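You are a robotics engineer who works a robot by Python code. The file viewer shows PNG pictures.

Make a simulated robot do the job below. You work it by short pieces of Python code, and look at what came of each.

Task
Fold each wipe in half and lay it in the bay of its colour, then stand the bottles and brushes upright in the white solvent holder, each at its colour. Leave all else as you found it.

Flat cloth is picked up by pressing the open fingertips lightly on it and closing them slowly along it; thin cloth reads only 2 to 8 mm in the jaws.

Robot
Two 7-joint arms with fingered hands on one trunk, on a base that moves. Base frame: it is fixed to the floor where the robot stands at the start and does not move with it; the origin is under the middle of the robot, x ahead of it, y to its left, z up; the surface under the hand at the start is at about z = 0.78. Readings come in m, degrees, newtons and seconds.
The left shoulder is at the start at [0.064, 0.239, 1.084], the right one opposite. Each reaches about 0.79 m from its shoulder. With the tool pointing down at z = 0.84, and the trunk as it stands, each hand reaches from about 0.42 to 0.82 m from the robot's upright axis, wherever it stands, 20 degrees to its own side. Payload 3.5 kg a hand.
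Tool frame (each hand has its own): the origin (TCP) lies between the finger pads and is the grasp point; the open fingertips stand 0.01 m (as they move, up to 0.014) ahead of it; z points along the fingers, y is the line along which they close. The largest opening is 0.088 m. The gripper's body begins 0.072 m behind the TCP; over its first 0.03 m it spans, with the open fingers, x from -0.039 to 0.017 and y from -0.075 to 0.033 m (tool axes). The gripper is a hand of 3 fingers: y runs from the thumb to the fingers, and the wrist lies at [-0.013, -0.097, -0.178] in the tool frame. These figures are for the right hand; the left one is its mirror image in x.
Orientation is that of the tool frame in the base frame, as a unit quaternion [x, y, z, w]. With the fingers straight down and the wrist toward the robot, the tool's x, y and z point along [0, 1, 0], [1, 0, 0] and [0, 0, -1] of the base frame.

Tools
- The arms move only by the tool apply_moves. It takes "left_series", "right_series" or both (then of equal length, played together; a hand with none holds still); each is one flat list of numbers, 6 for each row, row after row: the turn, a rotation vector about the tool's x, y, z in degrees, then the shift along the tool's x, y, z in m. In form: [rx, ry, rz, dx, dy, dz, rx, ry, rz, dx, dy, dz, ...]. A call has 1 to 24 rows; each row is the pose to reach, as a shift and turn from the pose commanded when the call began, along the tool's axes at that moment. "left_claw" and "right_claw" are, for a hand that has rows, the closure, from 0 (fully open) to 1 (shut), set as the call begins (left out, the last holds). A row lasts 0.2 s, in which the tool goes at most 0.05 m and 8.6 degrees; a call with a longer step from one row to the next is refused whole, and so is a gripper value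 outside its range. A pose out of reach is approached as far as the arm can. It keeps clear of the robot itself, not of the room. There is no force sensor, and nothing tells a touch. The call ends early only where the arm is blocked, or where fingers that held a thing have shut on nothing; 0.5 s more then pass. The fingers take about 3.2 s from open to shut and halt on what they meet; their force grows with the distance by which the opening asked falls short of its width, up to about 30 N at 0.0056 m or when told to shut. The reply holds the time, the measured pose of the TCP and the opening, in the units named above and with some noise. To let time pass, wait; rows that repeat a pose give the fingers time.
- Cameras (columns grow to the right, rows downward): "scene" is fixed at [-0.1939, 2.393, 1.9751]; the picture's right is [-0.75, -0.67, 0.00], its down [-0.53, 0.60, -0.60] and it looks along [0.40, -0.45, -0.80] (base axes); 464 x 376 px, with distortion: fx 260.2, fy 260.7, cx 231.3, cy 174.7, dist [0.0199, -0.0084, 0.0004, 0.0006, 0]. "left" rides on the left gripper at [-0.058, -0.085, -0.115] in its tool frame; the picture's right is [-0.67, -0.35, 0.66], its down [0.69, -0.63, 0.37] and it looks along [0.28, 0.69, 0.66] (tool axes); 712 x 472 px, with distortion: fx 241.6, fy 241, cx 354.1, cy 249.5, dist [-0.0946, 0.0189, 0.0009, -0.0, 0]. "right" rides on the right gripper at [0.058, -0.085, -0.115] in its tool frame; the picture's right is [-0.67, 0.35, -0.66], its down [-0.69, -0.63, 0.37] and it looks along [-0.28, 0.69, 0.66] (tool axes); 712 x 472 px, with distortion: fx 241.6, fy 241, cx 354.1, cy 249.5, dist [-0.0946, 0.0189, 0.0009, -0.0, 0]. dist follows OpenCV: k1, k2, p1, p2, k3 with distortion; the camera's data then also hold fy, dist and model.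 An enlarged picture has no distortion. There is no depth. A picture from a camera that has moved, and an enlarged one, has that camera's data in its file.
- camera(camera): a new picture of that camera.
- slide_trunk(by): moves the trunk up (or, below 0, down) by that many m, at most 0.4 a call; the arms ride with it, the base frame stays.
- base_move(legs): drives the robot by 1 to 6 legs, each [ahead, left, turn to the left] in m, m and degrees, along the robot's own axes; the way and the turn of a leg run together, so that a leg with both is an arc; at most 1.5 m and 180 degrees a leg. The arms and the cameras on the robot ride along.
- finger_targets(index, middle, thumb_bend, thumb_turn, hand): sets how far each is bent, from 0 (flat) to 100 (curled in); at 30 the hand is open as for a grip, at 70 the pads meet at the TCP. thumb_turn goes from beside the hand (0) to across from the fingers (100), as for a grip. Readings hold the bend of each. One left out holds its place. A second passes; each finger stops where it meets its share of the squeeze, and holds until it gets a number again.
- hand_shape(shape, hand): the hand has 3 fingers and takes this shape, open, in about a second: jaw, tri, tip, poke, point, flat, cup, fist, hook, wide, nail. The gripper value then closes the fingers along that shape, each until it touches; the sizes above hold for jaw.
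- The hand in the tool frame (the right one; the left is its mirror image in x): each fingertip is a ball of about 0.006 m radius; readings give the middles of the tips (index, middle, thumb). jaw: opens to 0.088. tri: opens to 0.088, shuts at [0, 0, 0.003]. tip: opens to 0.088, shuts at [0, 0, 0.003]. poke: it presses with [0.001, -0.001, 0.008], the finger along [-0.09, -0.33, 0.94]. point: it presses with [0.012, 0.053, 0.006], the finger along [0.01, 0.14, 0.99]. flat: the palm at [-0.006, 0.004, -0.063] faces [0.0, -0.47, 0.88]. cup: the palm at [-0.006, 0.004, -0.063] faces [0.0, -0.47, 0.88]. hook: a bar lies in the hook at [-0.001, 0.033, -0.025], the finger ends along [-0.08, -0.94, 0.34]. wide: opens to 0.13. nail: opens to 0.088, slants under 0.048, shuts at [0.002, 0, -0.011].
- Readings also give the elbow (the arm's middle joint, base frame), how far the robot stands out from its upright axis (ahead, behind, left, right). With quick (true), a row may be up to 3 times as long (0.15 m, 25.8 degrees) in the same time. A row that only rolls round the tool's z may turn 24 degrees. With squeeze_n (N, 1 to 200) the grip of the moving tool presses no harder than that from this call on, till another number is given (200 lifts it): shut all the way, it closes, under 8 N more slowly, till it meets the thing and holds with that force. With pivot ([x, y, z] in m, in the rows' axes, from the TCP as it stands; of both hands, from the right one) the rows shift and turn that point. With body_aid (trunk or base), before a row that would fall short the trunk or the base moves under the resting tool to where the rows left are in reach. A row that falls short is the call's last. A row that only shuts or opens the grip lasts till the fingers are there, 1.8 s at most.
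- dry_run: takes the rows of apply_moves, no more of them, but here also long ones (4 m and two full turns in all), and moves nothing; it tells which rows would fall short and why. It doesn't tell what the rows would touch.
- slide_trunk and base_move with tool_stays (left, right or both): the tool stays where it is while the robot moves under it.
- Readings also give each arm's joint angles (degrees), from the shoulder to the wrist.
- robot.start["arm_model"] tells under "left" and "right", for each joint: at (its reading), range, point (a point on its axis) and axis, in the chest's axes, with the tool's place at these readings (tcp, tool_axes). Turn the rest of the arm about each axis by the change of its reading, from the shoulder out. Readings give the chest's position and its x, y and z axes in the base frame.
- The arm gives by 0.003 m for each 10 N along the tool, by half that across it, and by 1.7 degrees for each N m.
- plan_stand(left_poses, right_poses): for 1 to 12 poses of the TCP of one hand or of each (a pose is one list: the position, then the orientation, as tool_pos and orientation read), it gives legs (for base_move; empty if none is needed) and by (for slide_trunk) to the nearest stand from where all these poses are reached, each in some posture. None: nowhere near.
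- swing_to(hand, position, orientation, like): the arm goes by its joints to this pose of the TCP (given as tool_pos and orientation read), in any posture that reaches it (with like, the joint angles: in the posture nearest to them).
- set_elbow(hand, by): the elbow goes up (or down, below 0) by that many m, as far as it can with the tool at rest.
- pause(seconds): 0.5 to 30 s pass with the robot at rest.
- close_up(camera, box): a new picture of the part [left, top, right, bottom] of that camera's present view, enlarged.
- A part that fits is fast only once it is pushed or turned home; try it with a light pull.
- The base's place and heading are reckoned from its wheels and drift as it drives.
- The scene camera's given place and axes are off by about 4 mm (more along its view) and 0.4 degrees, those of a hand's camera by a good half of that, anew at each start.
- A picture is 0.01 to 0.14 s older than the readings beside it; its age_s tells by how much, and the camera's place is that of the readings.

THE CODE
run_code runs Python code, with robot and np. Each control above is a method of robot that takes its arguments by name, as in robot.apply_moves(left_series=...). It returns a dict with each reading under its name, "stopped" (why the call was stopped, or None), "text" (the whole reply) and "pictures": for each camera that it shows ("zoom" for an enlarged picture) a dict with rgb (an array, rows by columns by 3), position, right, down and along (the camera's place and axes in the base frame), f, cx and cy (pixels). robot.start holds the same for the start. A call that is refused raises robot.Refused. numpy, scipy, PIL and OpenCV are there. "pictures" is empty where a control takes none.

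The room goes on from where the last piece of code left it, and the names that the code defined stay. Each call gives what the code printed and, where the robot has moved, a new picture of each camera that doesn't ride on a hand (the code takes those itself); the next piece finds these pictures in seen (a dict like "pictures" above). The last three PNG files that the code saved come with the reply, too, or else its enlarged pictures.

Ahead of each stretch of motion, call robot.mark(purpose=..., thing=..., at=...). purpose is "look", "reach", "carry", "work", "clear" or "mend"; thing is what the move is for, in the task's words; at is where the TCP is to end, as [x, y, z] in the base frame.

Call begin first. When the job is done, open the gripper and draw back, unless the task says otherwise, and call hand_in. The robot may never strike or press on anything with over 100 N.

Request:
begin()

```text
The code runs in /workdir/runs/start0.
time: 0.0
left_tool_pos: [0.3079, 0.4472, 0.9438]
left_orientation: [0.707, 0.707, -0.001, 0.0]
left_grip_width: 0.0876
left_shape: jaw
left_bend: [30.0, 30.0, 30.0, 97.0]
left_fingertips: [[-0.0047, 0.0489, 0.0026], [0.0093, 0.0504, 0.0027], [-0.0003, -0.0502, 0.0005]]
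left_joint angles: [-37.6, 63.5, 64.6, 137.7, 108.0, -87.8, 42.7]
left_elbow: [-0.057, 0.511, 1.029]
right_tool_pos: [0.3411, 0.0354, 0.9855]
right_orientation: [0.707, 0.707, -0.003, -0.001]
right_grip_width: 0.0876
right_shape: jaw
right_bend: [30.0, 30.0, 30.0, 97.0]
right_fingertips: [[0.0057, 0.049, 0.0018], [-0.0087, 0.0506, 0.0035], [-0.0001, -0.0499, 0.0009]]
right_joint angles: [128.9, 32.9, -80.4, 130.7, -135.6, 112.4, -90.6]
right_elbow: [0.363, -0.226, 1.249]
trunk travel left (down, up): [-0.166, 0.288]
robot x, y, heading: [-0.0016, -0.0034, 0.0]
stands out: [0.44, 0.23, 0.57, 0.3]
chest position: [0.038, 0.0019, 1.0854]
chest axes: [[0.9756, -0.0004, -0.2194], [0.0, 1.0, -0.0017], [0.2194, 0.0017, 0.9756]]
at 0 s; pictures: scene
```

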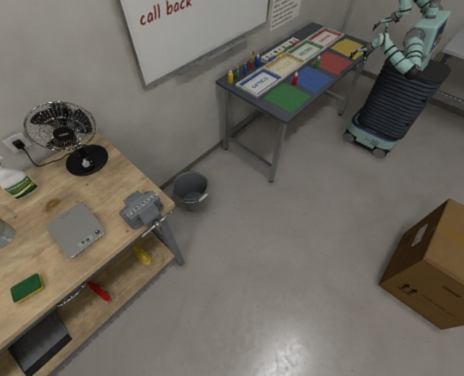

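```python
import numpy as np, cv2
from PIL import Image
print(robot.start.keys())
for k,v in robot.start.items():
    if k not in('pictures','text'): print(k, v)
def save(p,name,scale=1):
    im=Image.fromarray(np.asarray(p['rgb']).astype(np.uint8))
    if scale!=1: im=im.resize((int(im.width*scale),int(im.height*scale)),Image.LANCZOS)
    im.save(name)
z=robot.close_up(camera='scene',box=[205,10,385,140])
print(z['pictures'].keys(), {k:v for k,v in z['pictures']['zoom'].items() if k!='rgb'}, z['pictures']['zoom']['rgb'].shape)
save(z['pictures']['zoom'],'z0.png')
l=robot.camera(camera='left'); r=robot.camera(camera='right')
save(l['pictures']['left'],'l0.png',1.5); save(r['pictures']['right'],'r0.png',1.5)
print({k:v for k,v in l['pictures']['left'].items() if k!='rgb'})
```

```text
dict_keys(['stopped', 'text', 'time', 'left_tool_pos', 'left_orientation', 'left_grip_width', 'left_shape', 'left_bend', 'left_fingertips', 'left_joint angles', 'left_elbow', 'right_tool_pos', 'right_orientation', 'right_grip_width', 'right_shape', 'right_bend', 'right_fingertips', 'right_joint angles', 'right_elbow', 'trunk travel left (down, up)', 'robot x, y, heading', 'stands out', 'chest position', 'chest axes', 'pictures', 'arm_model'])
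stopped None
time 0.0
left_tool_pos [0.3079, 0.4472, 0.9438]
left_orientation [0.707, 0.707, -0.001, 0.0]
left_grip_width 0.0876
left_shape jaw
left_bend [30.0, 30.0, 30.0, 97.0]
left_fingertips [[-0.0047, 0.0489, 0.0026], [0.0093, 0.0504, 0.0027], [-0.0003, -0.0502, 0.0005]]
left_joint angles [-37.6, 63.5, 64.6, 137.7, 108.0, -87.8, 42.7]
left_elbow [-0.057, 0.511, 1.029]
right_tool_pos [0.3411, 0.0354, 0.9855]
right_orientation [0.707, 0.707, -0.003, -0.001]
right_grip_width 0.0876
right_shape jaw
right_bend [30.0, 30.0, 30.0, 97.0]
right_fingertips [[0.0057, 0.049, 0.0018], [-0.0087, 0.0506, 0.0035], [-0.0001, -0.0499, 0.0009]]
right_joint angles [128.9, 32.9, -80.4, 130.7, -135.6, 112.4, -90.6]
right_elbow [0.363, -0.226, 1.249]
trunk travel left (down, up) [-0.166, 0.288]
robot x, y, heading [-0.0016, -0.0034, 0.0]
stands out [0.44, 0.23, 0.57, 0.3]
chest position [0.038, 0.0019, 1.0854]
chest axes [[0.9756, -0.0004, -0.2194], [0.0, 1.0, -0.0017], [0.2194, 0.0017, 0.9756]]
arm_model {'left': {'at': [-37.58, 63.5, 64.61, 137.72, 108.0, -87.76, 42.68], 'range': [[-66.0, 170.0], [-23.0, 147.0], [-147.0, 147.0], [2.0, 144.0], [-164.0, 164.0], [-164.0, 164.0], [-172.0, 172.0]], 'point': [[0.0373, 0.1711, 0.0011], [0.0251, 0.2373, 0.0051], [-0.0129, 0.3144, -0.0228], [-0.0803, 0.5092, -0.0754], [0.0011, 0.5111, -0.0247], [0.158, 0.4564, 0.0762], [0.2, 0.4565, 0.0406]], 'axis': [[0.001, -0.9548, -0.2971], [0.7938, 0.1815, -0.5805], [0.4209, -0.8529, 0.3088], [0.5288, -0.0459, -0.8475], [-0.8072, 0.2813, -0.5189], [-0.7612, -0.6364, -0.1248], [-0.7625, -0.0008, 0.647]], 'slides': [False, False, False, False, False, False, False], 'tcp': [0.2916, 0.4439, -0.0761], 'tool_axes': [[0.0, 1.0, 0.0012], [0.9756, -0.0003, 0.2196], [0.2196, 0.0012, -0.9756]]}, 'right': {'at': [128.95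, 32.92, -80.37, 130.69, -135.6, 112.36, -90.65], 'range': [[-66.0, 170.0], [-23.0, 147.0], [-147.0, 147.0], [2.0, 144.0], [-164.0, 164.0], [-164.0, 164.0], [-172.0, 172.0]], 'point': [[0.0374, -0.1749, 0.0005], [0.0529, -0.2327, 0.0314], [0.1204, -0.24, 0.091], [0.2808, -0.2284, 0.2303], [0.2616, -0.1376, 0.2059], [0.182, 0.0193, 0.1232], [0.2238, 0.0193, 0.0875]], 'axis': [[-0.0003, -0.9558, 0.2939], [0.6304, -0.2283, -0.742], [0.7472, -0.081, 0.6597], [-0.6567, 0.0628, 0.7515], [-0.4096, 0.807, -0.4254], [-0.1822, 0.009, -0.9832], [0.7603, 0.0, -0.6496]], 'slides': [False, False, False, False, False, False, False], 'tcp': [0.3151, 0.0319, -0.0295], 'tool_axes': [[-0.0006, 1.0, -0.0007], [0.9763, 0.0007, 0.2163], [0.2163, -0.0005, -0.9763]]}}
dict_keys(['zoom']) {'position': array([-0.1939,  2.393 ,  1.9751]), 'right': array([-0.7467, -0.6652,  0.    ]), 'down': array([-0.5335,  0.5988, -0.5974]), 'along': array([ 0.3974, -0.446 , -0.802 ]), 'f': 674.6, 'cx': 68.1, 'cy': 446.5, 'age_s': 0.09} (380, 464, 3)
{'position': array([0.2223, 0.3903, 1.0579]), 'right': array([-0.3493, -0.6725, -0.6524]), 'down': array([-0.6309,  0.6837, -0.3669]), 'along': array([ 0.6928,  0.2836, -0.6631]), 'f': 241.6, 'cx': 354.1, 'cy': 249.5, 'fy': 241.0, 'dist': array([-0.0946,  0.0189,  0.0009, -0.    ,  0.    ]), 'model': 'radial', 'age_s': 0.091}
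at 0 s; pictures: z0.png, l0.png, r0.png
```

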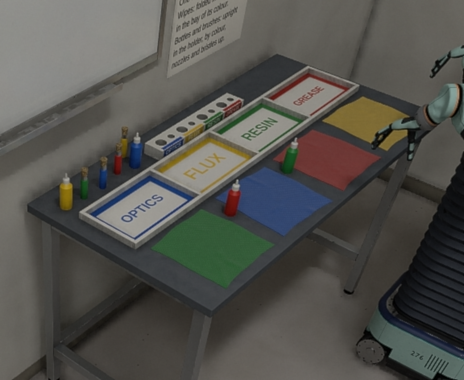

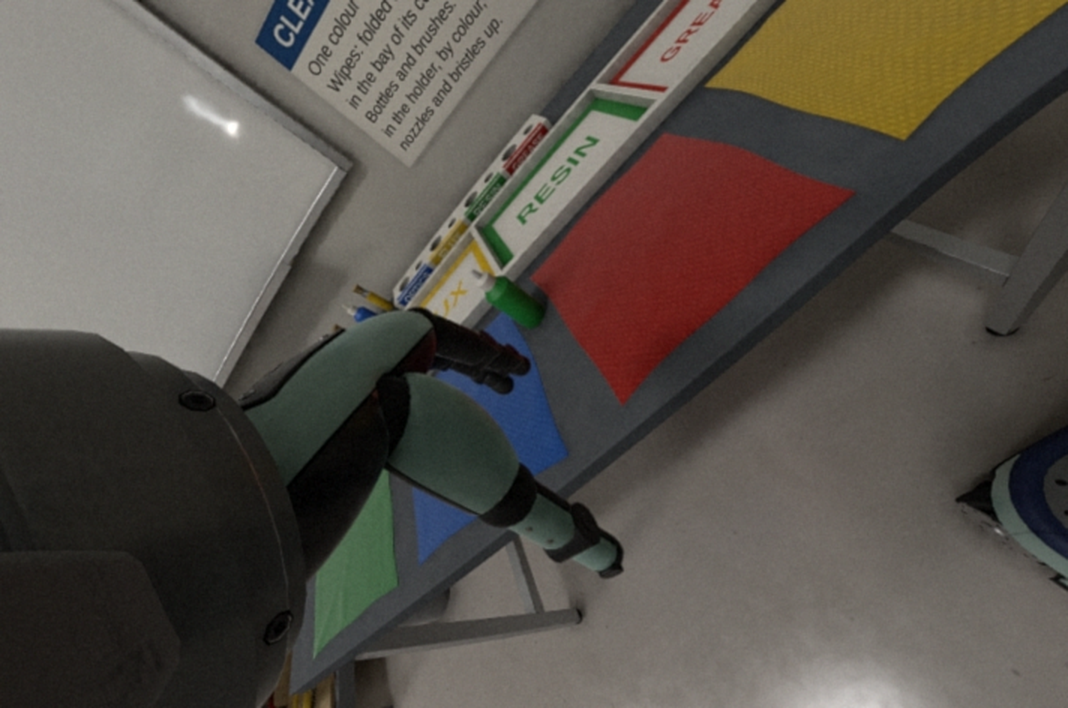

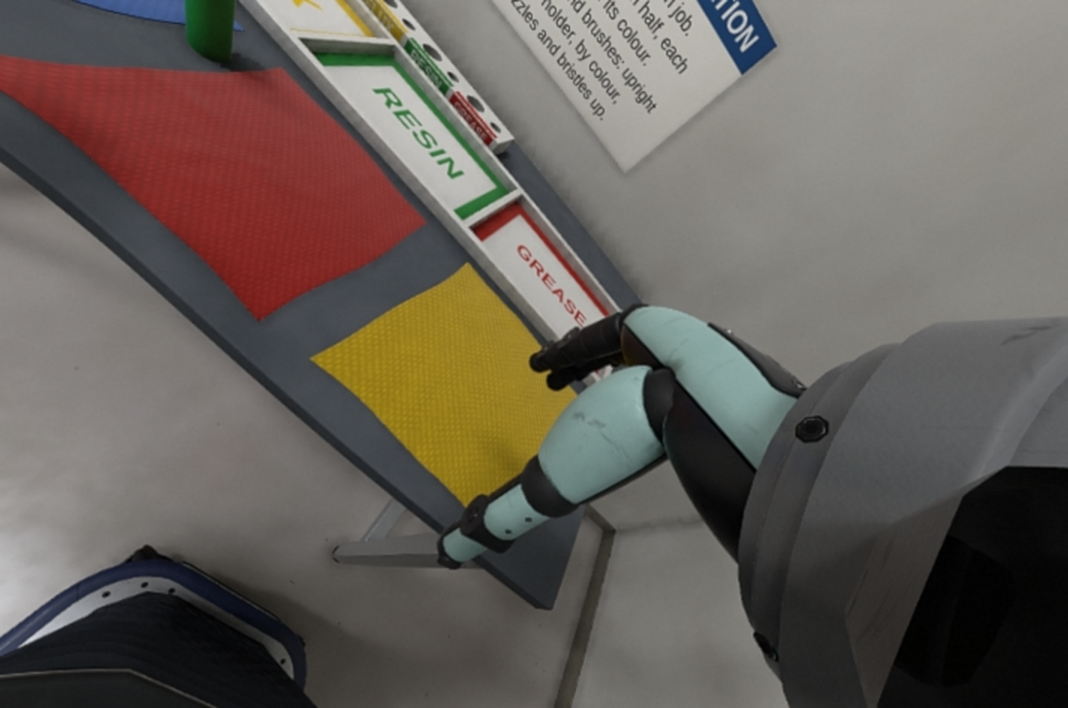

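```python
Z={}
for n,b in dict(a=[215,45,285,105],b=[255,20,325,80],c=[255,0,315,40]).items():
    z=robot.close_up(camera='scene',box=b)['pictures']['zoom']; Z[n]=z
    print(n,z['rgb'].shape,z['f'],z['cx'],z['cy'])
    save(z,f'z{n}.png',2)
L0=l['pictures']['left'];R0=r['pictures']['right']
```

```text
a (380, 464, 3) 1661.5 112.8 823.7
b (380, 464, 3) 1663.9 -141.2 982.2
c (380, 464, 3) 2024.8 -183.0 1384.0
at 0 s; pictures: za.png, zb.png, zc.png
```

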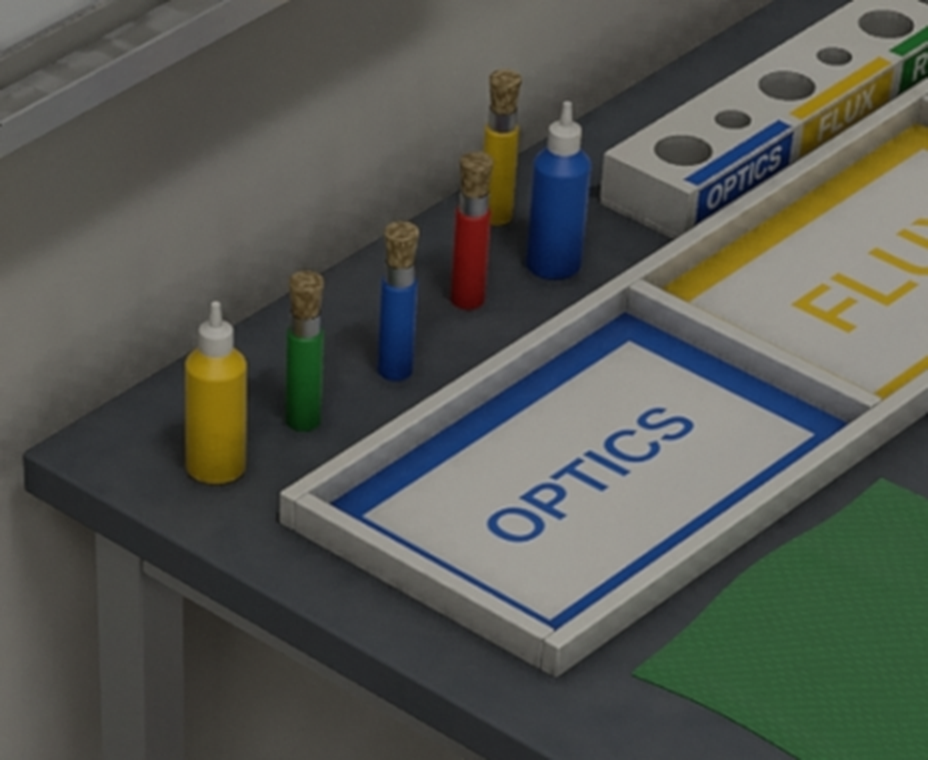

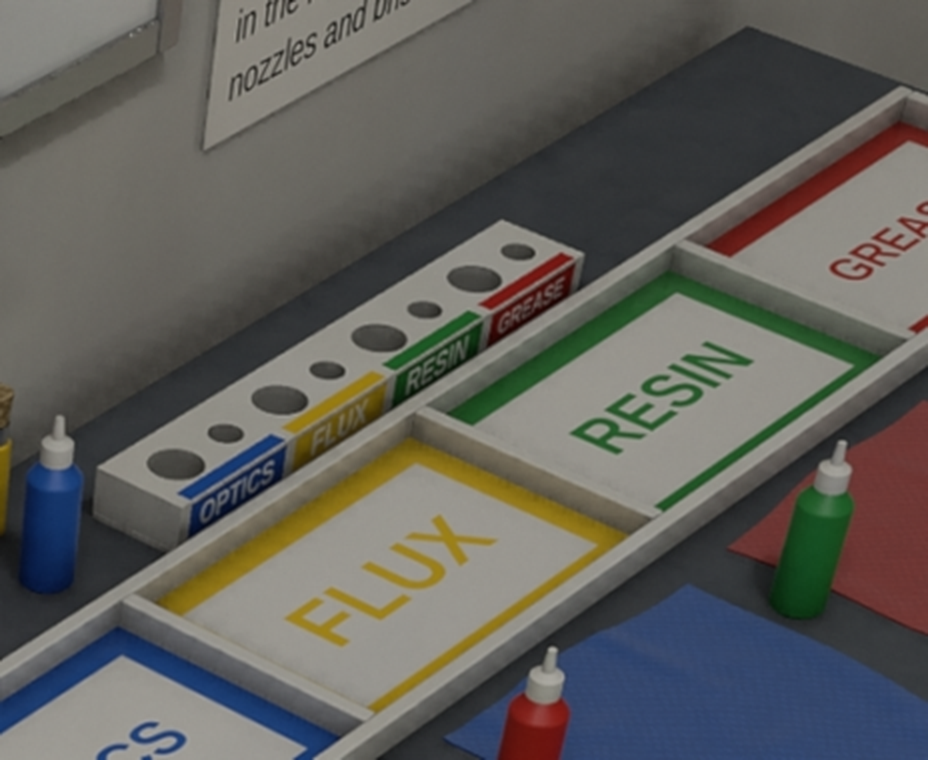

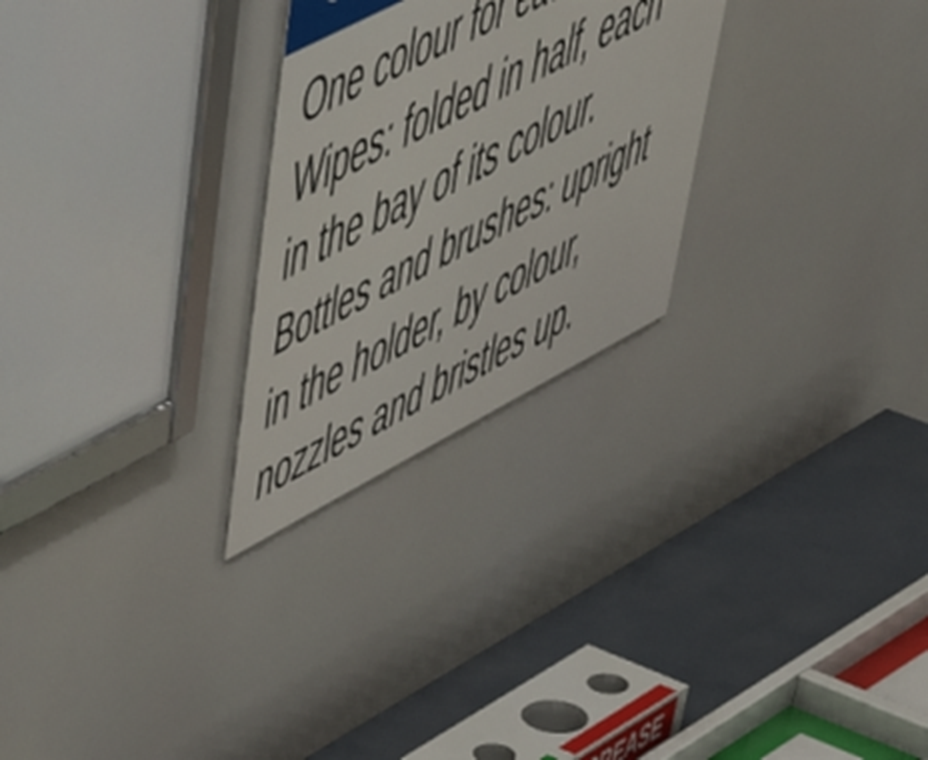

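```python
from PIL import ImageDraw
def cam_K(p):
    f=p['f']; fy=p.get('fy',f)
    return np.array([[f,0,p['cx']],[0,fy,p['cy']],[0,0,1.]]), np.array(p.get('dist',np.zeros(5)),float)
def cam_R(p):
    R=np.array([p['right'],p['down'],p['along']],float)
    u,s,vt=np.linalg.svd(R); return u@vt
def proj(p,X):
    X=np.asarray(X,float); sh=X.shape[:-1]; X=X.reshape(-1,3)
    K,d=cam_K(p); C=(X-np.array(p['position']))@cam_R(p).T
    x=C[:,0]/C[:,2]; y=C[:,1]/C[:,2]; r2=x*x+y*y
    k=1+d[0]*r2+d[1]*r2*r2+d[4]*r2**3
    xd=x*k+2*d[2]*x*y+d[3]*(r2+2*x*x); yd=y*k+d[2]*(r2+2*y*y)+2*d[3]*x*y
    uv=np.stack([K[0,0]*xd+K[0,2],K[1,1]*yd+K[1,2]],-1)
    uv[(C[:,2]<=0.01)|(r2>6)]=-1e4
    return uv.reshape(*sh,2)
def ray(p,uv):
    K,d=cam_K(p); uv=np.asarray(uv,float).reshape(-1,2)
    xd=(uv[:,0]-K[0,2])/K[0,0]; yd=(uv[:,1]-K[1,2])/K[1,1]
    x=xd.copy();y=yd.copy()
    for i in range(100):
        r2=x*x+y*y; k=1+d[0]*r2+d[1]*r2*r2+d[4]*r2**3
        x=(xd-(2*d[2]*x*y+d[3]*(r2+2*x*x)))/k; y=(yd-(d[2]*(r2+2*y*y)+2*d[3]*x*y))/k
    v=np.stack([x,y,np.ones_like(x)],-1)@cam_R(p)
    return v/np.linalg.norm(v,axis=1,keepdims=True)
def hit(p,uv,z):
    v=ray(p,uv); o=np.array(p['position'],float)
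    X=o+v*((z-o[2])/v[:,2:3])
    return X if np.ndim(uv)>1 else X[0]
def tri(obs):
    A=np.zeros((3,3));b=np.zeros(3)
    for p,uv in obs:
        v=ray(p,uv)[0];o=np.array(p['position']);M=np.eye(3)-np.outer(v,v);A+=M;b+=M@o
    X=np.linalg.solve(A,b)
    return X,[float(np.linalg.norm(np.cross(X-np.array(p['position']),ray(p,uv)[0]))) for p,uv in obs]
def ortho(p,z,xr,yr,res=0.001,grid=0.05,name=None):
    # picture: up = +x, left = +y
    xs=np.arange(xr[1],xr[0],-res); ys=np.arange(yr[1],yr[0],-res)
    X,Y=np.meshgrid(xs,ys,indexing='ij')
    uv=proj(p,np.stack([X,Y,np.full_like(X,z)],-1)).astype(np.float32)
    im=cv2.remap(np.ascontiguousarray(p['rgb']).astype(np.uint8),uv[...,0],uv[...,1],cv2.INTER_CUBIC)
    raw=im.copy()
    if name:
        I=Image.fromarray(im); D=ImageDraw.Draw(I,'RGBA')
        if grid:
            for x in np.arange(np.ceil(xr[0]/grid)*grid,xr[1],grid):
                r=(xr[1]-x)/res; D.line([0,r,I.width,r],fill=(255,255,255,60)); D.text((2,r-11),f'{x:.2f}',fill=(0,255,255,255))
            for y in np.arange(np.ceil(yr[0]/grid)*grid,yr[1],grid):
                c=(yr[1]-y)/res; D.line([c,0,c,I.height],fill=(255,255,255,60)); D.text((c+2,2),f'{y:.2f}',fill=(0,255,255,255))
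        I.save(name)
    return raw
zt=robot.close_up(camera='scene',box=[210,15,375,130])['pictures']['zoom']
ortho(zt,0.78,(0.3,1.1),(-0.3,1.4),0.00125,0.1,'o1.png')
ortho(L0,0.78,(0.3,1.1),(-0.3,1.4),0.00125,0.1,'o2.png')
ortho(R0,0.78,(0.3,1.1),(-0.3,1.4),0.00125,0.1,'o3.png')
```

```text
at 0 s; pictures: o1.png, o2.png, o3.png
```

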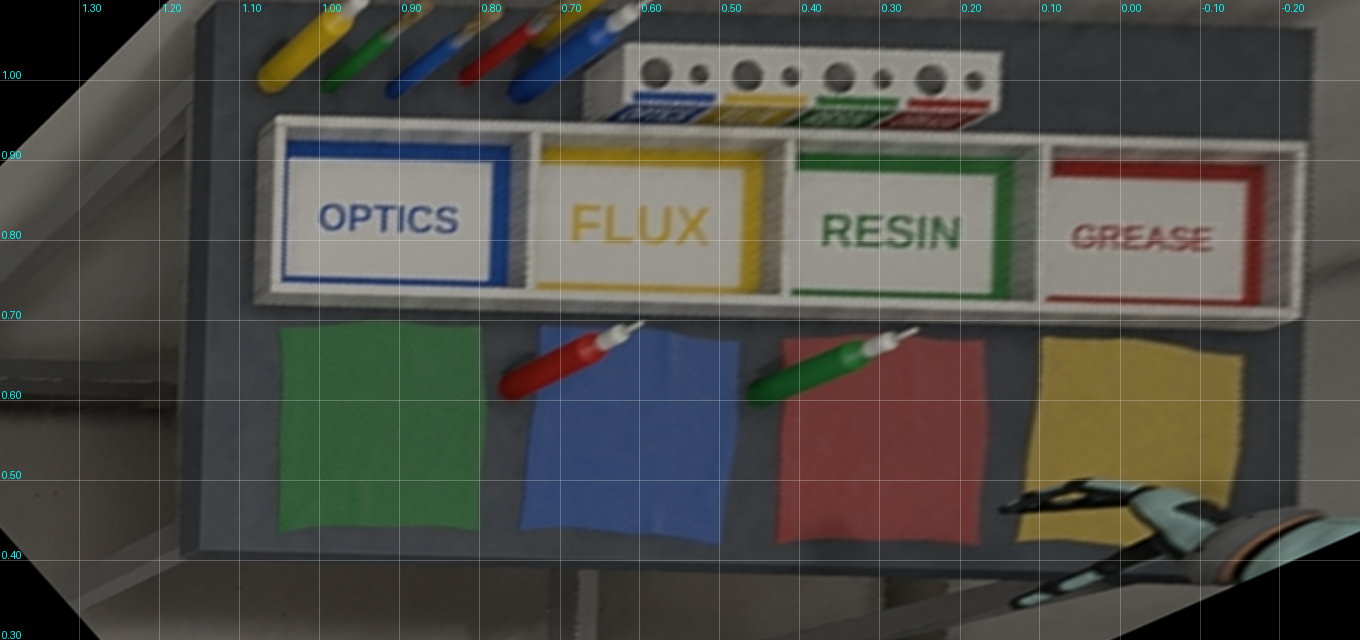

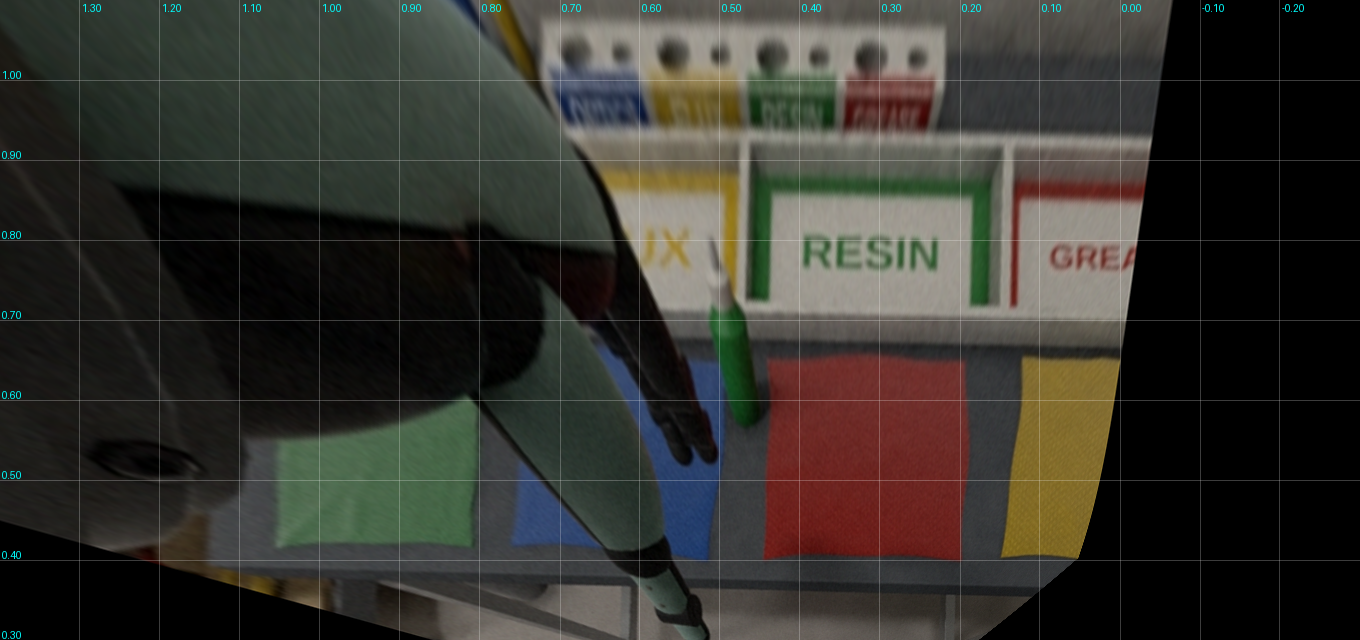

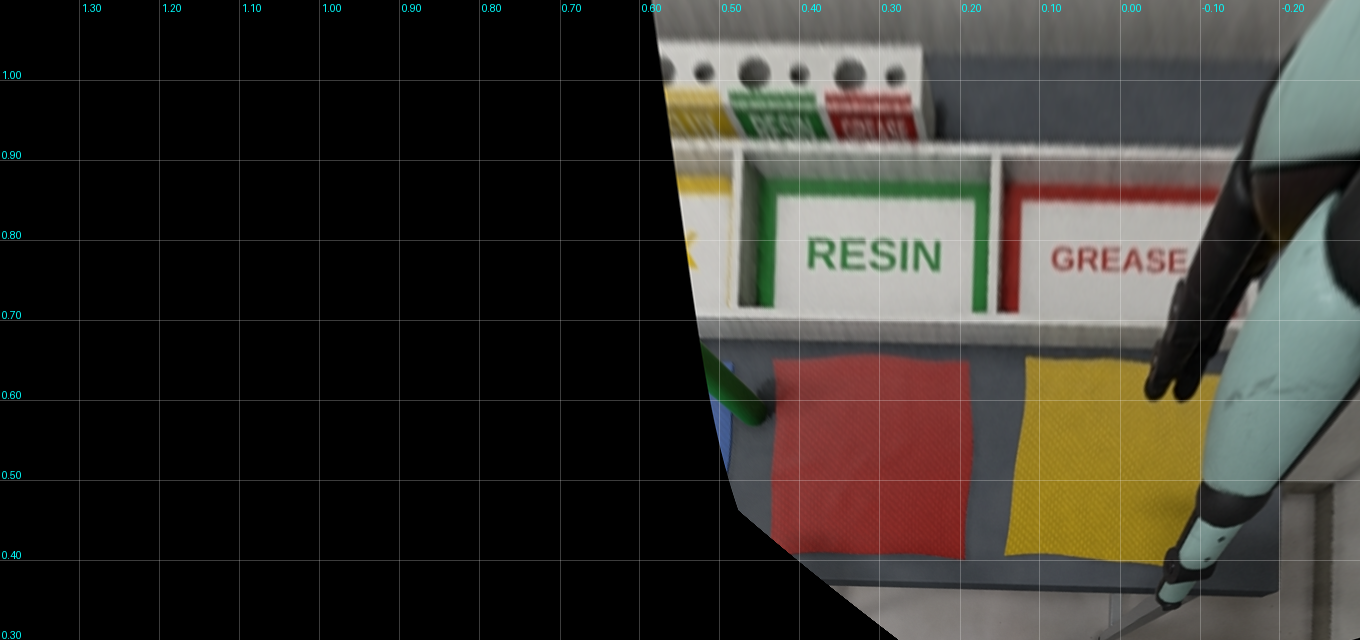

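```python
print({k:v for k,v in l.items() if k!='pictures'})
import inspect
print([m for m in dir(robot) if not m.startswith('_')])
zr=robot.close_up(camera='right',box=[150,130,430,380])['pictures']['zoom']
zl=robot.close_up(camera='left',box=[330,0,712,290])['pictures']['zoom']
print({k:v for k,v in zr.items() if k!='rgb'},zr['rgb'].shape)
print({k:v for k,v in zl.items() if k!='rgb'},zl['rgb'].shape)
save(zr,'a.png',1.5);save(zl,'b.png',1.5)
zz=robot.close_up(camera='scene',box=[330,0,464,165])['pictures']['zoom'];save(zz,'c.png',2)
```

```text
{'stopped': None, 'text': 'taken', 'taken': ''}
['Refused', 'start']
{'position': array([0.2565, 0.0943, 1.1007]), 'right': array([ 0.3534, -0.666 ,  0.657 ]), 'down': array([-0.6303, -0.6884, -0.3589]), 'along': array([ 0.6913, -0.2873, -0.663 ]), 'f': 418.6, 'cx': 481.1, 'cy': 227.2, 'age_s': 0.091} (475, 712, 3)
{'position': array([0.2223, 0.3903, 1.0579]), 'right': array([-0.3493, -0.6725, -0.6524]), 'down': array([-0.6309,  0.6837, -0.3669]), 'along': array([ 0.6928,  0.2836, -0.6631]), 'f': 349.1, 'cx': 89.3, 'cy': 409.2, 'age_s': 0.091} (475, 712, 3)
at 0 s; pictures: a.png, b.png, c.png
```

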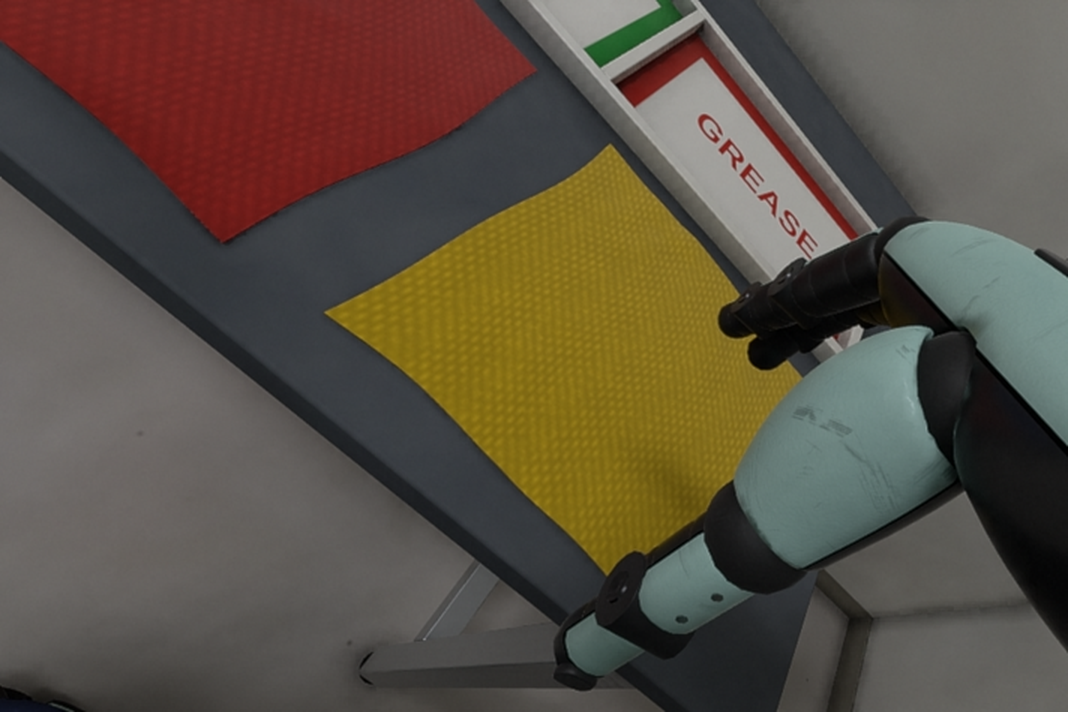

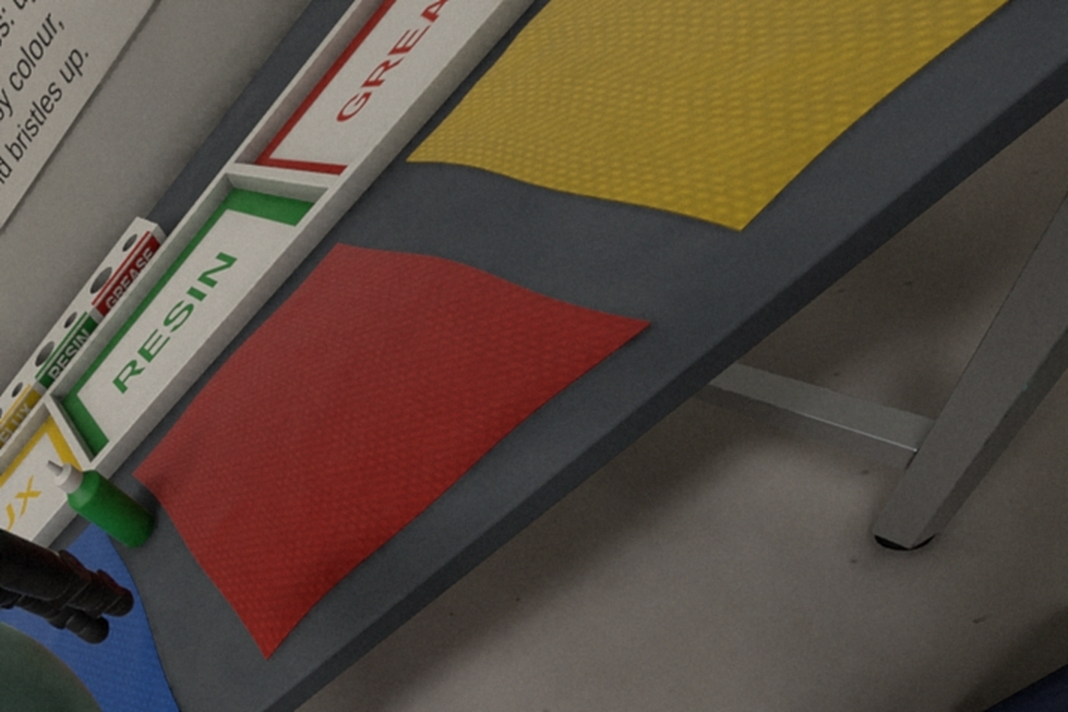

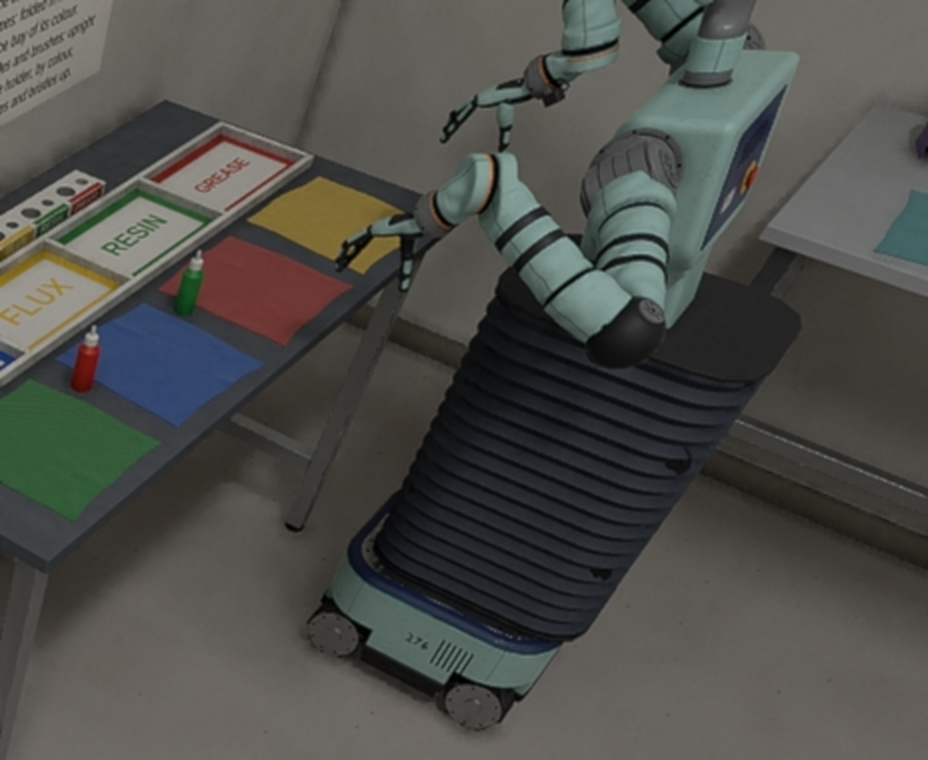

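```python
from scipy.spatial.transform import Rotation as Rot
from scipy.optimize import least_squares
def s(uv,k): return (np.array(uv,float)+0.5)/k-0.5
pairs={'yNL':((325,313),(741,230)),'yFL':((611,144),(406,160)),'rNR':((223,242),(652,321)),'rFR':((537,70),(337,243))}
for n,(a,b) in pairs.items():
    print(n,tri([(zr,s(a,1.5)),(zl,s(b,1.5))]), hit(zr,s(a,1.5),0.78),hit(zl,s(b,1.5),0.78))
AM=robot.start['arm_model']
def fk_chest(side,q,full=False):
    m=AM[side]; R=np.eye(3); t=np.zeros(3); pts=[]
    for i in range(7):
        ax=np.array(m['axis'][i]);ax/=np.linalg.norm(ax); p=np.array(m['point'][i])
        pts.append(R@p+t)
        Ri=Rot.from_rotvec(ax*np.radians(q[i]-m['at'][i])).as_matrix()
        ti=p-Ri@p
        t=R@ti+t; R=R@Ri
    P=R@np.array(m['tcp'])+t; A=R@np.array(m['tool_axes']).T
    return (P,A,np.array(pts)) if full else (P,A)
def fk(side,q,st,full=False):
    C=np.array(st['chest axes']).T; c=np.array(st['chest position'])
    o=fk_chest(side,q,True)
    return (C@o[0]+c, C@o[1], o[2]@C.T+c) if full else (C@o[0]+c, C@o[1])
st=robot.start
for sd in('left','right'): print(fk(sd,st[sd+'_joint angles'],st,True))
Rdown=np.array([[0,1,0],[1,0,0],[0,0,-1.]]).T
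def ik(side,P,R,st,q0,w=1e-4):
    rg=np.array(AM[side]['range']); q0=np.clip(np.array(q0,float),rg[:,0]+0.6,rg[:,1]-0.6)
    def f(q):
        p,A=fk(side,q,st)
        return np.r_[p-P,0.2*Rot.from_matrix(A@R.T).as_rotvec(),w*np.radians(q-q0)]
    r=least_squares(f,q0,bounds=(rg[:,0]+0.5,rg[:,1]-0.5),x_scale=50)
    return r.x,np.linalg.norm(r.fun[:6])
np.set_printoptions(precision=4,suppress=True,linewidth=160)
rng=np.random.default_rng(0)
for sd,P in(('left',[0.53,0.1,0.79]),('right',[0.53,-0.1,0.79]),('left',[0.75,0.1,0.8]),('right',[0.75,-0.1,0.8])):
    q,e=ik(sd,np.array(P),Rdown,st,st[sd+'_joint angles']); print(sd,P,q.round(0),e, fk(sd,q,st,True)[2][3])
```

```text
yNL (array([0.40798237, 0.14460697, 0.77469963]), [0.0007032158543134404, 0.0007032158543132458]) [0.40627283 0.14394716 0.78      ] [0.40369952 0.14935644 0.78      ]
yFL (array([0.66165972, 0.11704057, 0.77411294]), [2.426403844585556e-05, 2.4264038445832625e-05]) [0.65431898 0.11662503 0.78      ] [0.65258823 0.12269594 0.78      ]
rNR (array([0.40231818, 0.19489371, 0.77600353]), [0.0008541128478845683, 0.0008541128478844354]) [0.40143618 0.19390828 0.78      ] [0.39878601 0.19778979 0.78      ]
rFR (array([0.65736672, 0.19041119, 0.77365713]), [0.000179804882460953, 0.0001798048824606015]) [0.64931814 0.18847435 0.78      ] [0.64797355 0.19480712 0.78      ]
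(array([0.3056485 , 0.44575178, 0.94625526]), array([[-3.76559332e-04,  9.99975327e-01, -7.47889779e-04],
       [ 1.00000209e+00,  3.22518139e-04, -3.95221008e-04],
       [-3.77933772e-04, -7.47648946e-04, -9.99977444e-01]]), array([[ 0.07463122,  0.17298695,  1.07799867],
       [ 0.06360199,  0.23919737,  1.08447037],
       [ 0.02039383,  0.31626122,  1.0654734 ],
       [-0.05693228,  0.51099156,  1.02863862],
       [ 0.03362012,  0.51298635,  1.06019364],
       [ 0.20888262,  0.4584753 ,  1.124223  ],
       [ 0.2420057 ,  0.45852581,  1.08024542]]))
(array([0.33886106, 0.03338166, 0.98698992]), array([[ 6.47828431e-04,  9.99930943e-01, -4.15165457e-03],
       [ 9.99997797e-01, -7.13918192e-04, -2.74782702e-03],
       [-2.75794077e-03, -4.14944365e-03, -9.99928852e-01]]), array([[ 0.07459714, -0.17301411,  1.07797957],
       [ 0.09650624, -0.23077179,  1.10480814],
       [ 0.17547542, -0.23798433,  1.1480862 ],
       [ 0.36262261, -0.22618192,  1.24858905],
       [ 0.33852303, -0.13542947,  1.22879737],
       [ 0.24266712,  0.02131855,  1.1652872 ],
       [ 0.27557175,  0.0211731 ,  1.12125546]]))
left [0.53, 0.1, 0.79] [  37.    8.  -18.  110.   38. -119.   69.] 1.7223698403420542e-07 [0.2334 0.2512 0.8146]
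right [0.53, -0.1, 0.79] [  97.   50. -101.  112. -160.   76.  -99.] 6.671555900226771e-08 [ 0.3739 -0.3588  1.1038]
left [0.75, 0.1, 0.8] [ 79.   8. -10.  32.  28. -70.  41.] 7.097755685719415e-07 [0.3777 0.1944 0.9835]
right [0.75, -0.1, 0.8] [  92.   22.  -80.   33. -127.   55. -153.] 6.234997268606355e-07 [ 0.3958 -0.2253  1.0386]
at 0 s; pictures: none, as the robot has not moved
```

```python
def mosaic(cam,box,step=(70,57),k=6):
    # sharp virtual pinhole picture built from enlarged tiles
    tiles=[]
    xs=np.arange(box[0],box[2],step[0]-10); ys=np.arange(box[1],box[3],step[1]-10)
    for x in xs:
        for y in ys:
            tiles.append(robot.close_up(camera=cam,box=[int(x),int(y),int(x+step[0]),int(y+step[1])])['pictures']['zoom'])
    f=tiles[0]['f']
    x0=min(-t['cx']/t['f'] for t in tiles); x1=max((t['rgb'].shape[1]-t['cx'])/t['f'] for t in tiles)
    y0=min(-t['cy']/t['f'] for t in tiles); y1=max((t['rgb'].shape[0]-t['cy'])/t['f'] for t in tiles)
    W=int((x1-x0)*f);H=int((y1-y0)*f); acc=np.zeros((H,W,3));wt=np.zeros((H,W))
    U,V=np.meshgrid(np.arange(W),np.arange(H))
    for t in tiles:
        u=((U/f+x0)*t['f']+t['cx']).astype(np.float32); v=((V/f+y0)*t['f']+t['cy']).astype(np.float32)
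        h,w=t['rgb'].shape[:2]
        m=np.clip(np.minimum(np.minimum(u-1,w-2-u),np.minimum(v-1,h-2-v)),0,30)
        acc+=cv2.remap(np.ascontiguousarray(t['rgb']).astype(np.uint8),u,v,cv2.INTER_CUBIC)*m[...,None]; wt+=m
    p={k:v for k,v in tiles[0].items()}
    p.update(rgb=(acc/np.maximum(wt,1e-6)[...,None]).astype(np.uint8),f=f,cx=-x0*f,cy=-y0*f)
    return p
S0=mosaic('scene',[210,15,375,125])
print(S0['rgb'].shape); save(S0,'S0.png')
```

```text
(1000, 1254, 3)
at 0 s; pictures: S0.png
```

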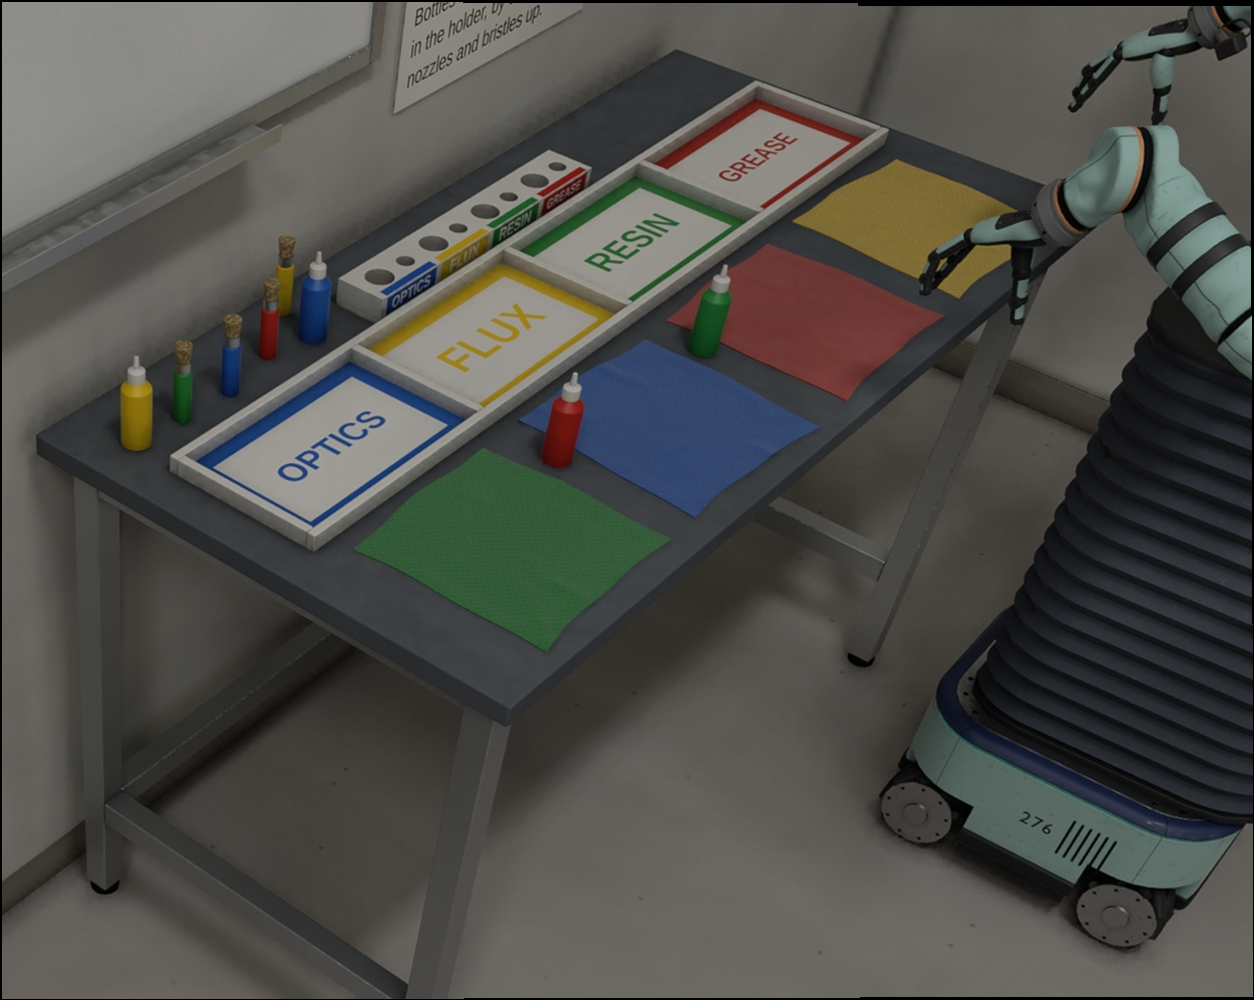

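```python
from scipy import ndimage as ndi
def colmask(im,c):
    h=cv2.cvtColor(cv2.GaussianBlur(im,(0,0),0.8),cv2.COLOR_RGB2HSV).astype(int);H,S,V=h[...,0],h[...,1],h[...,2]
    if c=='y': return (H>15)&(H<35)&(S>110)&(V>45)
    if c=='r': return ((H<8)|(H>170))&(S>90)&(V>45)
    if c=='g': return (H>48)&(H<75)&(S>70)&(V>45)
    if c=='b': return (H>100)&(H<122)&(S>105)&(V>55)
def cloth_pts(p,c,yc,z=0.775,xr=(0.37,0.69),res=0.0005,hw=0.17):
    yr=(yc-hw,yc+hw); im=ortho(p,z,xr,yr,res); m=colmask(im,c)
    lab,n=ndi.label(m)
    if n==0: return None
    k=np.argmax(np.bincount(lab.ravel())[1:])+1; ii,jj=np.nonzero(lab==k)
    return np.stack([xr[1]-ii*res,yr[1]-jj*res],1)
def corners(P):
    return {n:P[np.argmax(P@np.array(d))] for n,d in dict(NL=(-1,1),FL=(1,1),FR=(1,-1),NR=(-1,-1)).items()}
YC=dict(y=0.005,r=0.315,b=0.625,g=0.93)
zl2=robot.close_up(camera='left',box=[190,170,430,460])['pictures']['zoom']
zr2=robot.close_up(camera='right',box=[0,0,330,230])['pictures']['zoom']
CC={}
for nm,p in dict(S=S0,L=L0,R=R0,zl=zl,zr=zr,zl2=zl2,zr2=zr2).items():
    for c in 'yrbg':
        P=cloth_pts(p,c,YC[c],xr=(0.37,0.71 if nm=='S' else 0.68))
        if P is not None and len(P)>20000:
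            CC[nm,c]=corners(P); print(nm,c,{k:v.round(4).tolist() for k,v in CC[nm,c].items()})
```

```text
S y {'NL': [0.4865, 0.1115], 'FL': [0.6785, 0.0915], 'FR': [0.6545, -0.1595], 'NR': [0.4705, -0.14]}
S r {'NL': [0.4225, 0.4245], 'FL': [0.6005, 0.414], 'FR': [0.6755, 0.1645], 'NR': [0.422, 0.171]}
S b {'NL': [0.4405, 0.7465], 'FL': [0.6105, 0.725], 'FR': [0.6745, 0.471], 'NR': [0.4215, 0.4945]}
S g {'NL': [0.4365, 1.0495], 'FL': [0.6915, 1.047], 'FR': [0.6935, 0.795], 'NR': [0.4405, 0.7965]}
L y {'NL': [0.4075, 0.1455], 'FL': [0.664, 0.1135], 'FR': [0.661, -0.0065], 'NR': [0.406, 0.047]}
L r {'NL': [0.404, 0.447], 'FL': [0.659, 0.439], 'FR': [0.6565, 0.1915], 'NR': [0.402, 0.196]}
L b {'NL': [0.4115, 0.564], 'FL': [0.6715, 0.654], 'FR': [0.653, 0.505], 'NR': [0.4035, 0.518]}
L g {'NL': [0.4315, 0.973], 'FL': [0.5355, 0.956], 'FR': [0.5715, 0.8155], 'NR': [0.422, 0.8165]}
R y {'NL': [0.409, 0.1445], 'FL': [0.661, 0.1155], 'FR': [0.6365, -0.125], 'NR': [0.3965, -0.057]}
R r {'NL': [0.431, 0.4425], 'FL': [0.656, 0.437], 'FR': [0.6535, 0.192], 'NR': [0.403, 0.197]}
zl y {'NL': [0.407, 0.1455], 'FL': [0.662, 0.116], 'FR': [0.6585, -0.006], 'NR': [0.4045, 0.039]}
zl r {'NL': [0.4035, 0.4475], 'FL': [0.6565, 0.441], 'FR': [0.6555, 0.192], 'NR': [0.402, 0.1955]}
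zl b {'NL': [0.4665, 0.5755], 'FL': [0.6725, 0.65], 'FR': [0.6525, 0.505], 'NR': [0.4195, 0.5165]}
zr y {'NL': [0.408, 0.1445], 'FL': [0.6605, 0.1165], 'FR': [0.6365, -0.1275], 'NR': [0.395, -0.056]}
zr r {'NL': [0.423, 0.3205], 'FL': [0.657, 0.251], 'FR': [0.6555, 0.1915], 'NR': [0.4035, 0.195]}
zl2 r {'NL': [0.4035, 0.4475], 'FL': [0.6575, 0.4405], 'FR': [0.66, 0.3915], 'NR': [0.409, 0.267]}
zl2 b {'NL': [0.411, 0.564], 'FL': [0.6725, 0.655], 'FR': [0.654, 0.5055], 'NR': [0.4015, 0.518]}
zl2 g {'NL': [0.4295, 0.975], 'FL': [0.5635, 0.9335], 'FR': [0.575, 0.8105], 'NR': [0.4205, 0.816]}
zr2 y {'NL': [0.434, 0.1405], 'FL': [0.6605, 0.1165], 'FR': [0.658, 0.0325], 'NR': [0.435, 0.139]}
zr2 r {'NL': [0.4195, 0.443], 'FL': [0.6565, 0.438], 'FR': [0.655, 0.1905], 'NR': [0.403, 0.1955]}
at 0 s; pictures: 021_zoom.png, 022_zoom.png
```

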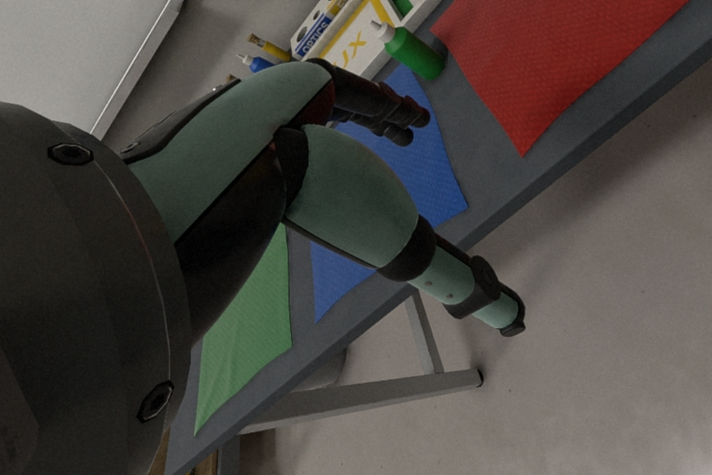

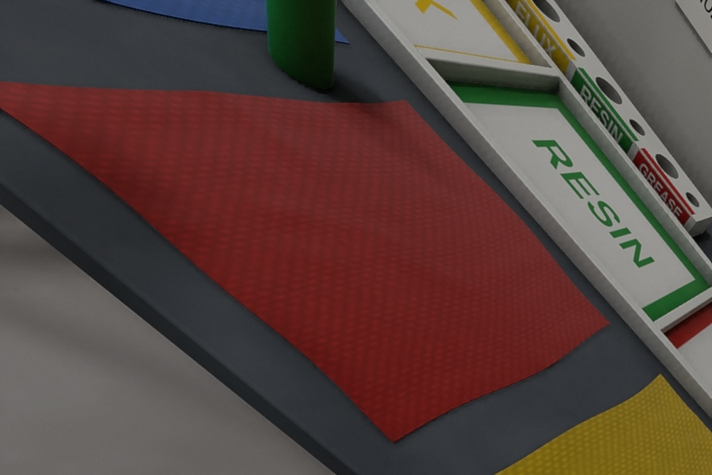

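```python
ZT=0.775
known=[((0.408,0.145,ZT),(958.5,298)),((0.661,0.1162,ZT),(791,222)),((0.6555,0.1912,ZT),(767,244)),((0.4027,0.1955,ZT),(944,317)),
((0.4035,0.4475,ZT),(848,399)),((0.657,0.4395,ZT),(666,321)),((0.402,0.518,ZT),(819,427)),((0.4205,0.816,ZT),(670,540))]
def tipsW(st,sd):
    return np.array(st[sd+'_tool_pos'])+Rot.from_quat(st[sd+'_orientation']).apply(np.array(st[sd+'_fingertips']))
def corr(p,x):
    q=dict(p); Rr=Rot.from_rotvec(x[:3]).as_matrix()
    for k in('right','down','along'): q[k]=Rr@np.array(p[k])
    q['position']=np.array(p['position'])+x[3:6]; return q
def f(x):
    q=corr(S0,x); return np.r_[np.concatenate([(proj(q,X)-uv)/1.5 for X,uv in known]),x[:3]/np.radians(0.4),x[3:]/0.005]
r=least_squares(f,np.zeros(6)); XS=r.x; print(np.degrees(XS[:3]),XS[3:],r.fun.round(1))
S0c=corr(S0,XS)
print(proj(S0c,tipsW(st,'left')),proj(S0c,tipsW(st,'right')))
I=Image.fromarray(S0c['rgb']);D=ImageDraw.Draw(I)
for u,v in np.r_[proj(S0c,tipsW(st,'left')),proj(S0c,tipsW(st,'right'))]: D.ellipse([u-1,v-1,u+1,v+1],fill=(255,0,0))
I.crop((880,50,1200,350)).resize((960,900),Image.LANCZOS).save('a.png')
ortho(S0c,ZT,(0.33,1.1),(-0.25,1.2),0.001,0.1,'o1.png')
W0={}
for c,uvs in dict(y=[(958.5,298),(791,222),(896,159),None],r=[(848,399),(666,321),(767,244),(944,317)],b=[(696,517),(518,421),(647,340),(819,427)],g=[(548,651),(354,549),(484,449),(670,540)]).items():
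    print(c,[None if u is None else hit(S0c,u,ZT)[:2] for u in uvs])
```

```text
[ 0.1241  0.2567 -0.0721] [-0.0039  0.0023 -0.0039] [-0.2 -0.2  0.3 -1.1 -0.  -0.2 -0.1 -1.  -0.9  1.9  0.1 -0.1 -0.1  0.8  0.9  0.2  0.3  0.6 -0.2 -0.8  0.5 -0.8]
[[ 936.6078  281.3671]
 [ 929.4774  286.0731]
 [1020.4554  313.8957]] [[1077.9047  103.3248]
 [1081.0971  100.0853]
 [1161.232   127.046 ]]
y [array([0.4074, 0.1455]), array([0.6594, 0.1205]), array([ 0.6345, -0.1293]), None]
r [array([0.4051, 0.4412]), array([0.657 , 0.4399]), array([0.6551, 0.1918]), array([0.401 , 0.1987])]
b [array([0.4218, 0.7617]), array([0.6741, 0.7419]), array([0.652 , 0.4926]), array([0.403 , 0.5157])]
g [array([0.4192, 1.061 ]), array([0.6724, 1.0615]), array([0.6721, 0.8144]), array([0.4218, 0.8166])]
at 0 s; pictures: a.png, o1.png
```

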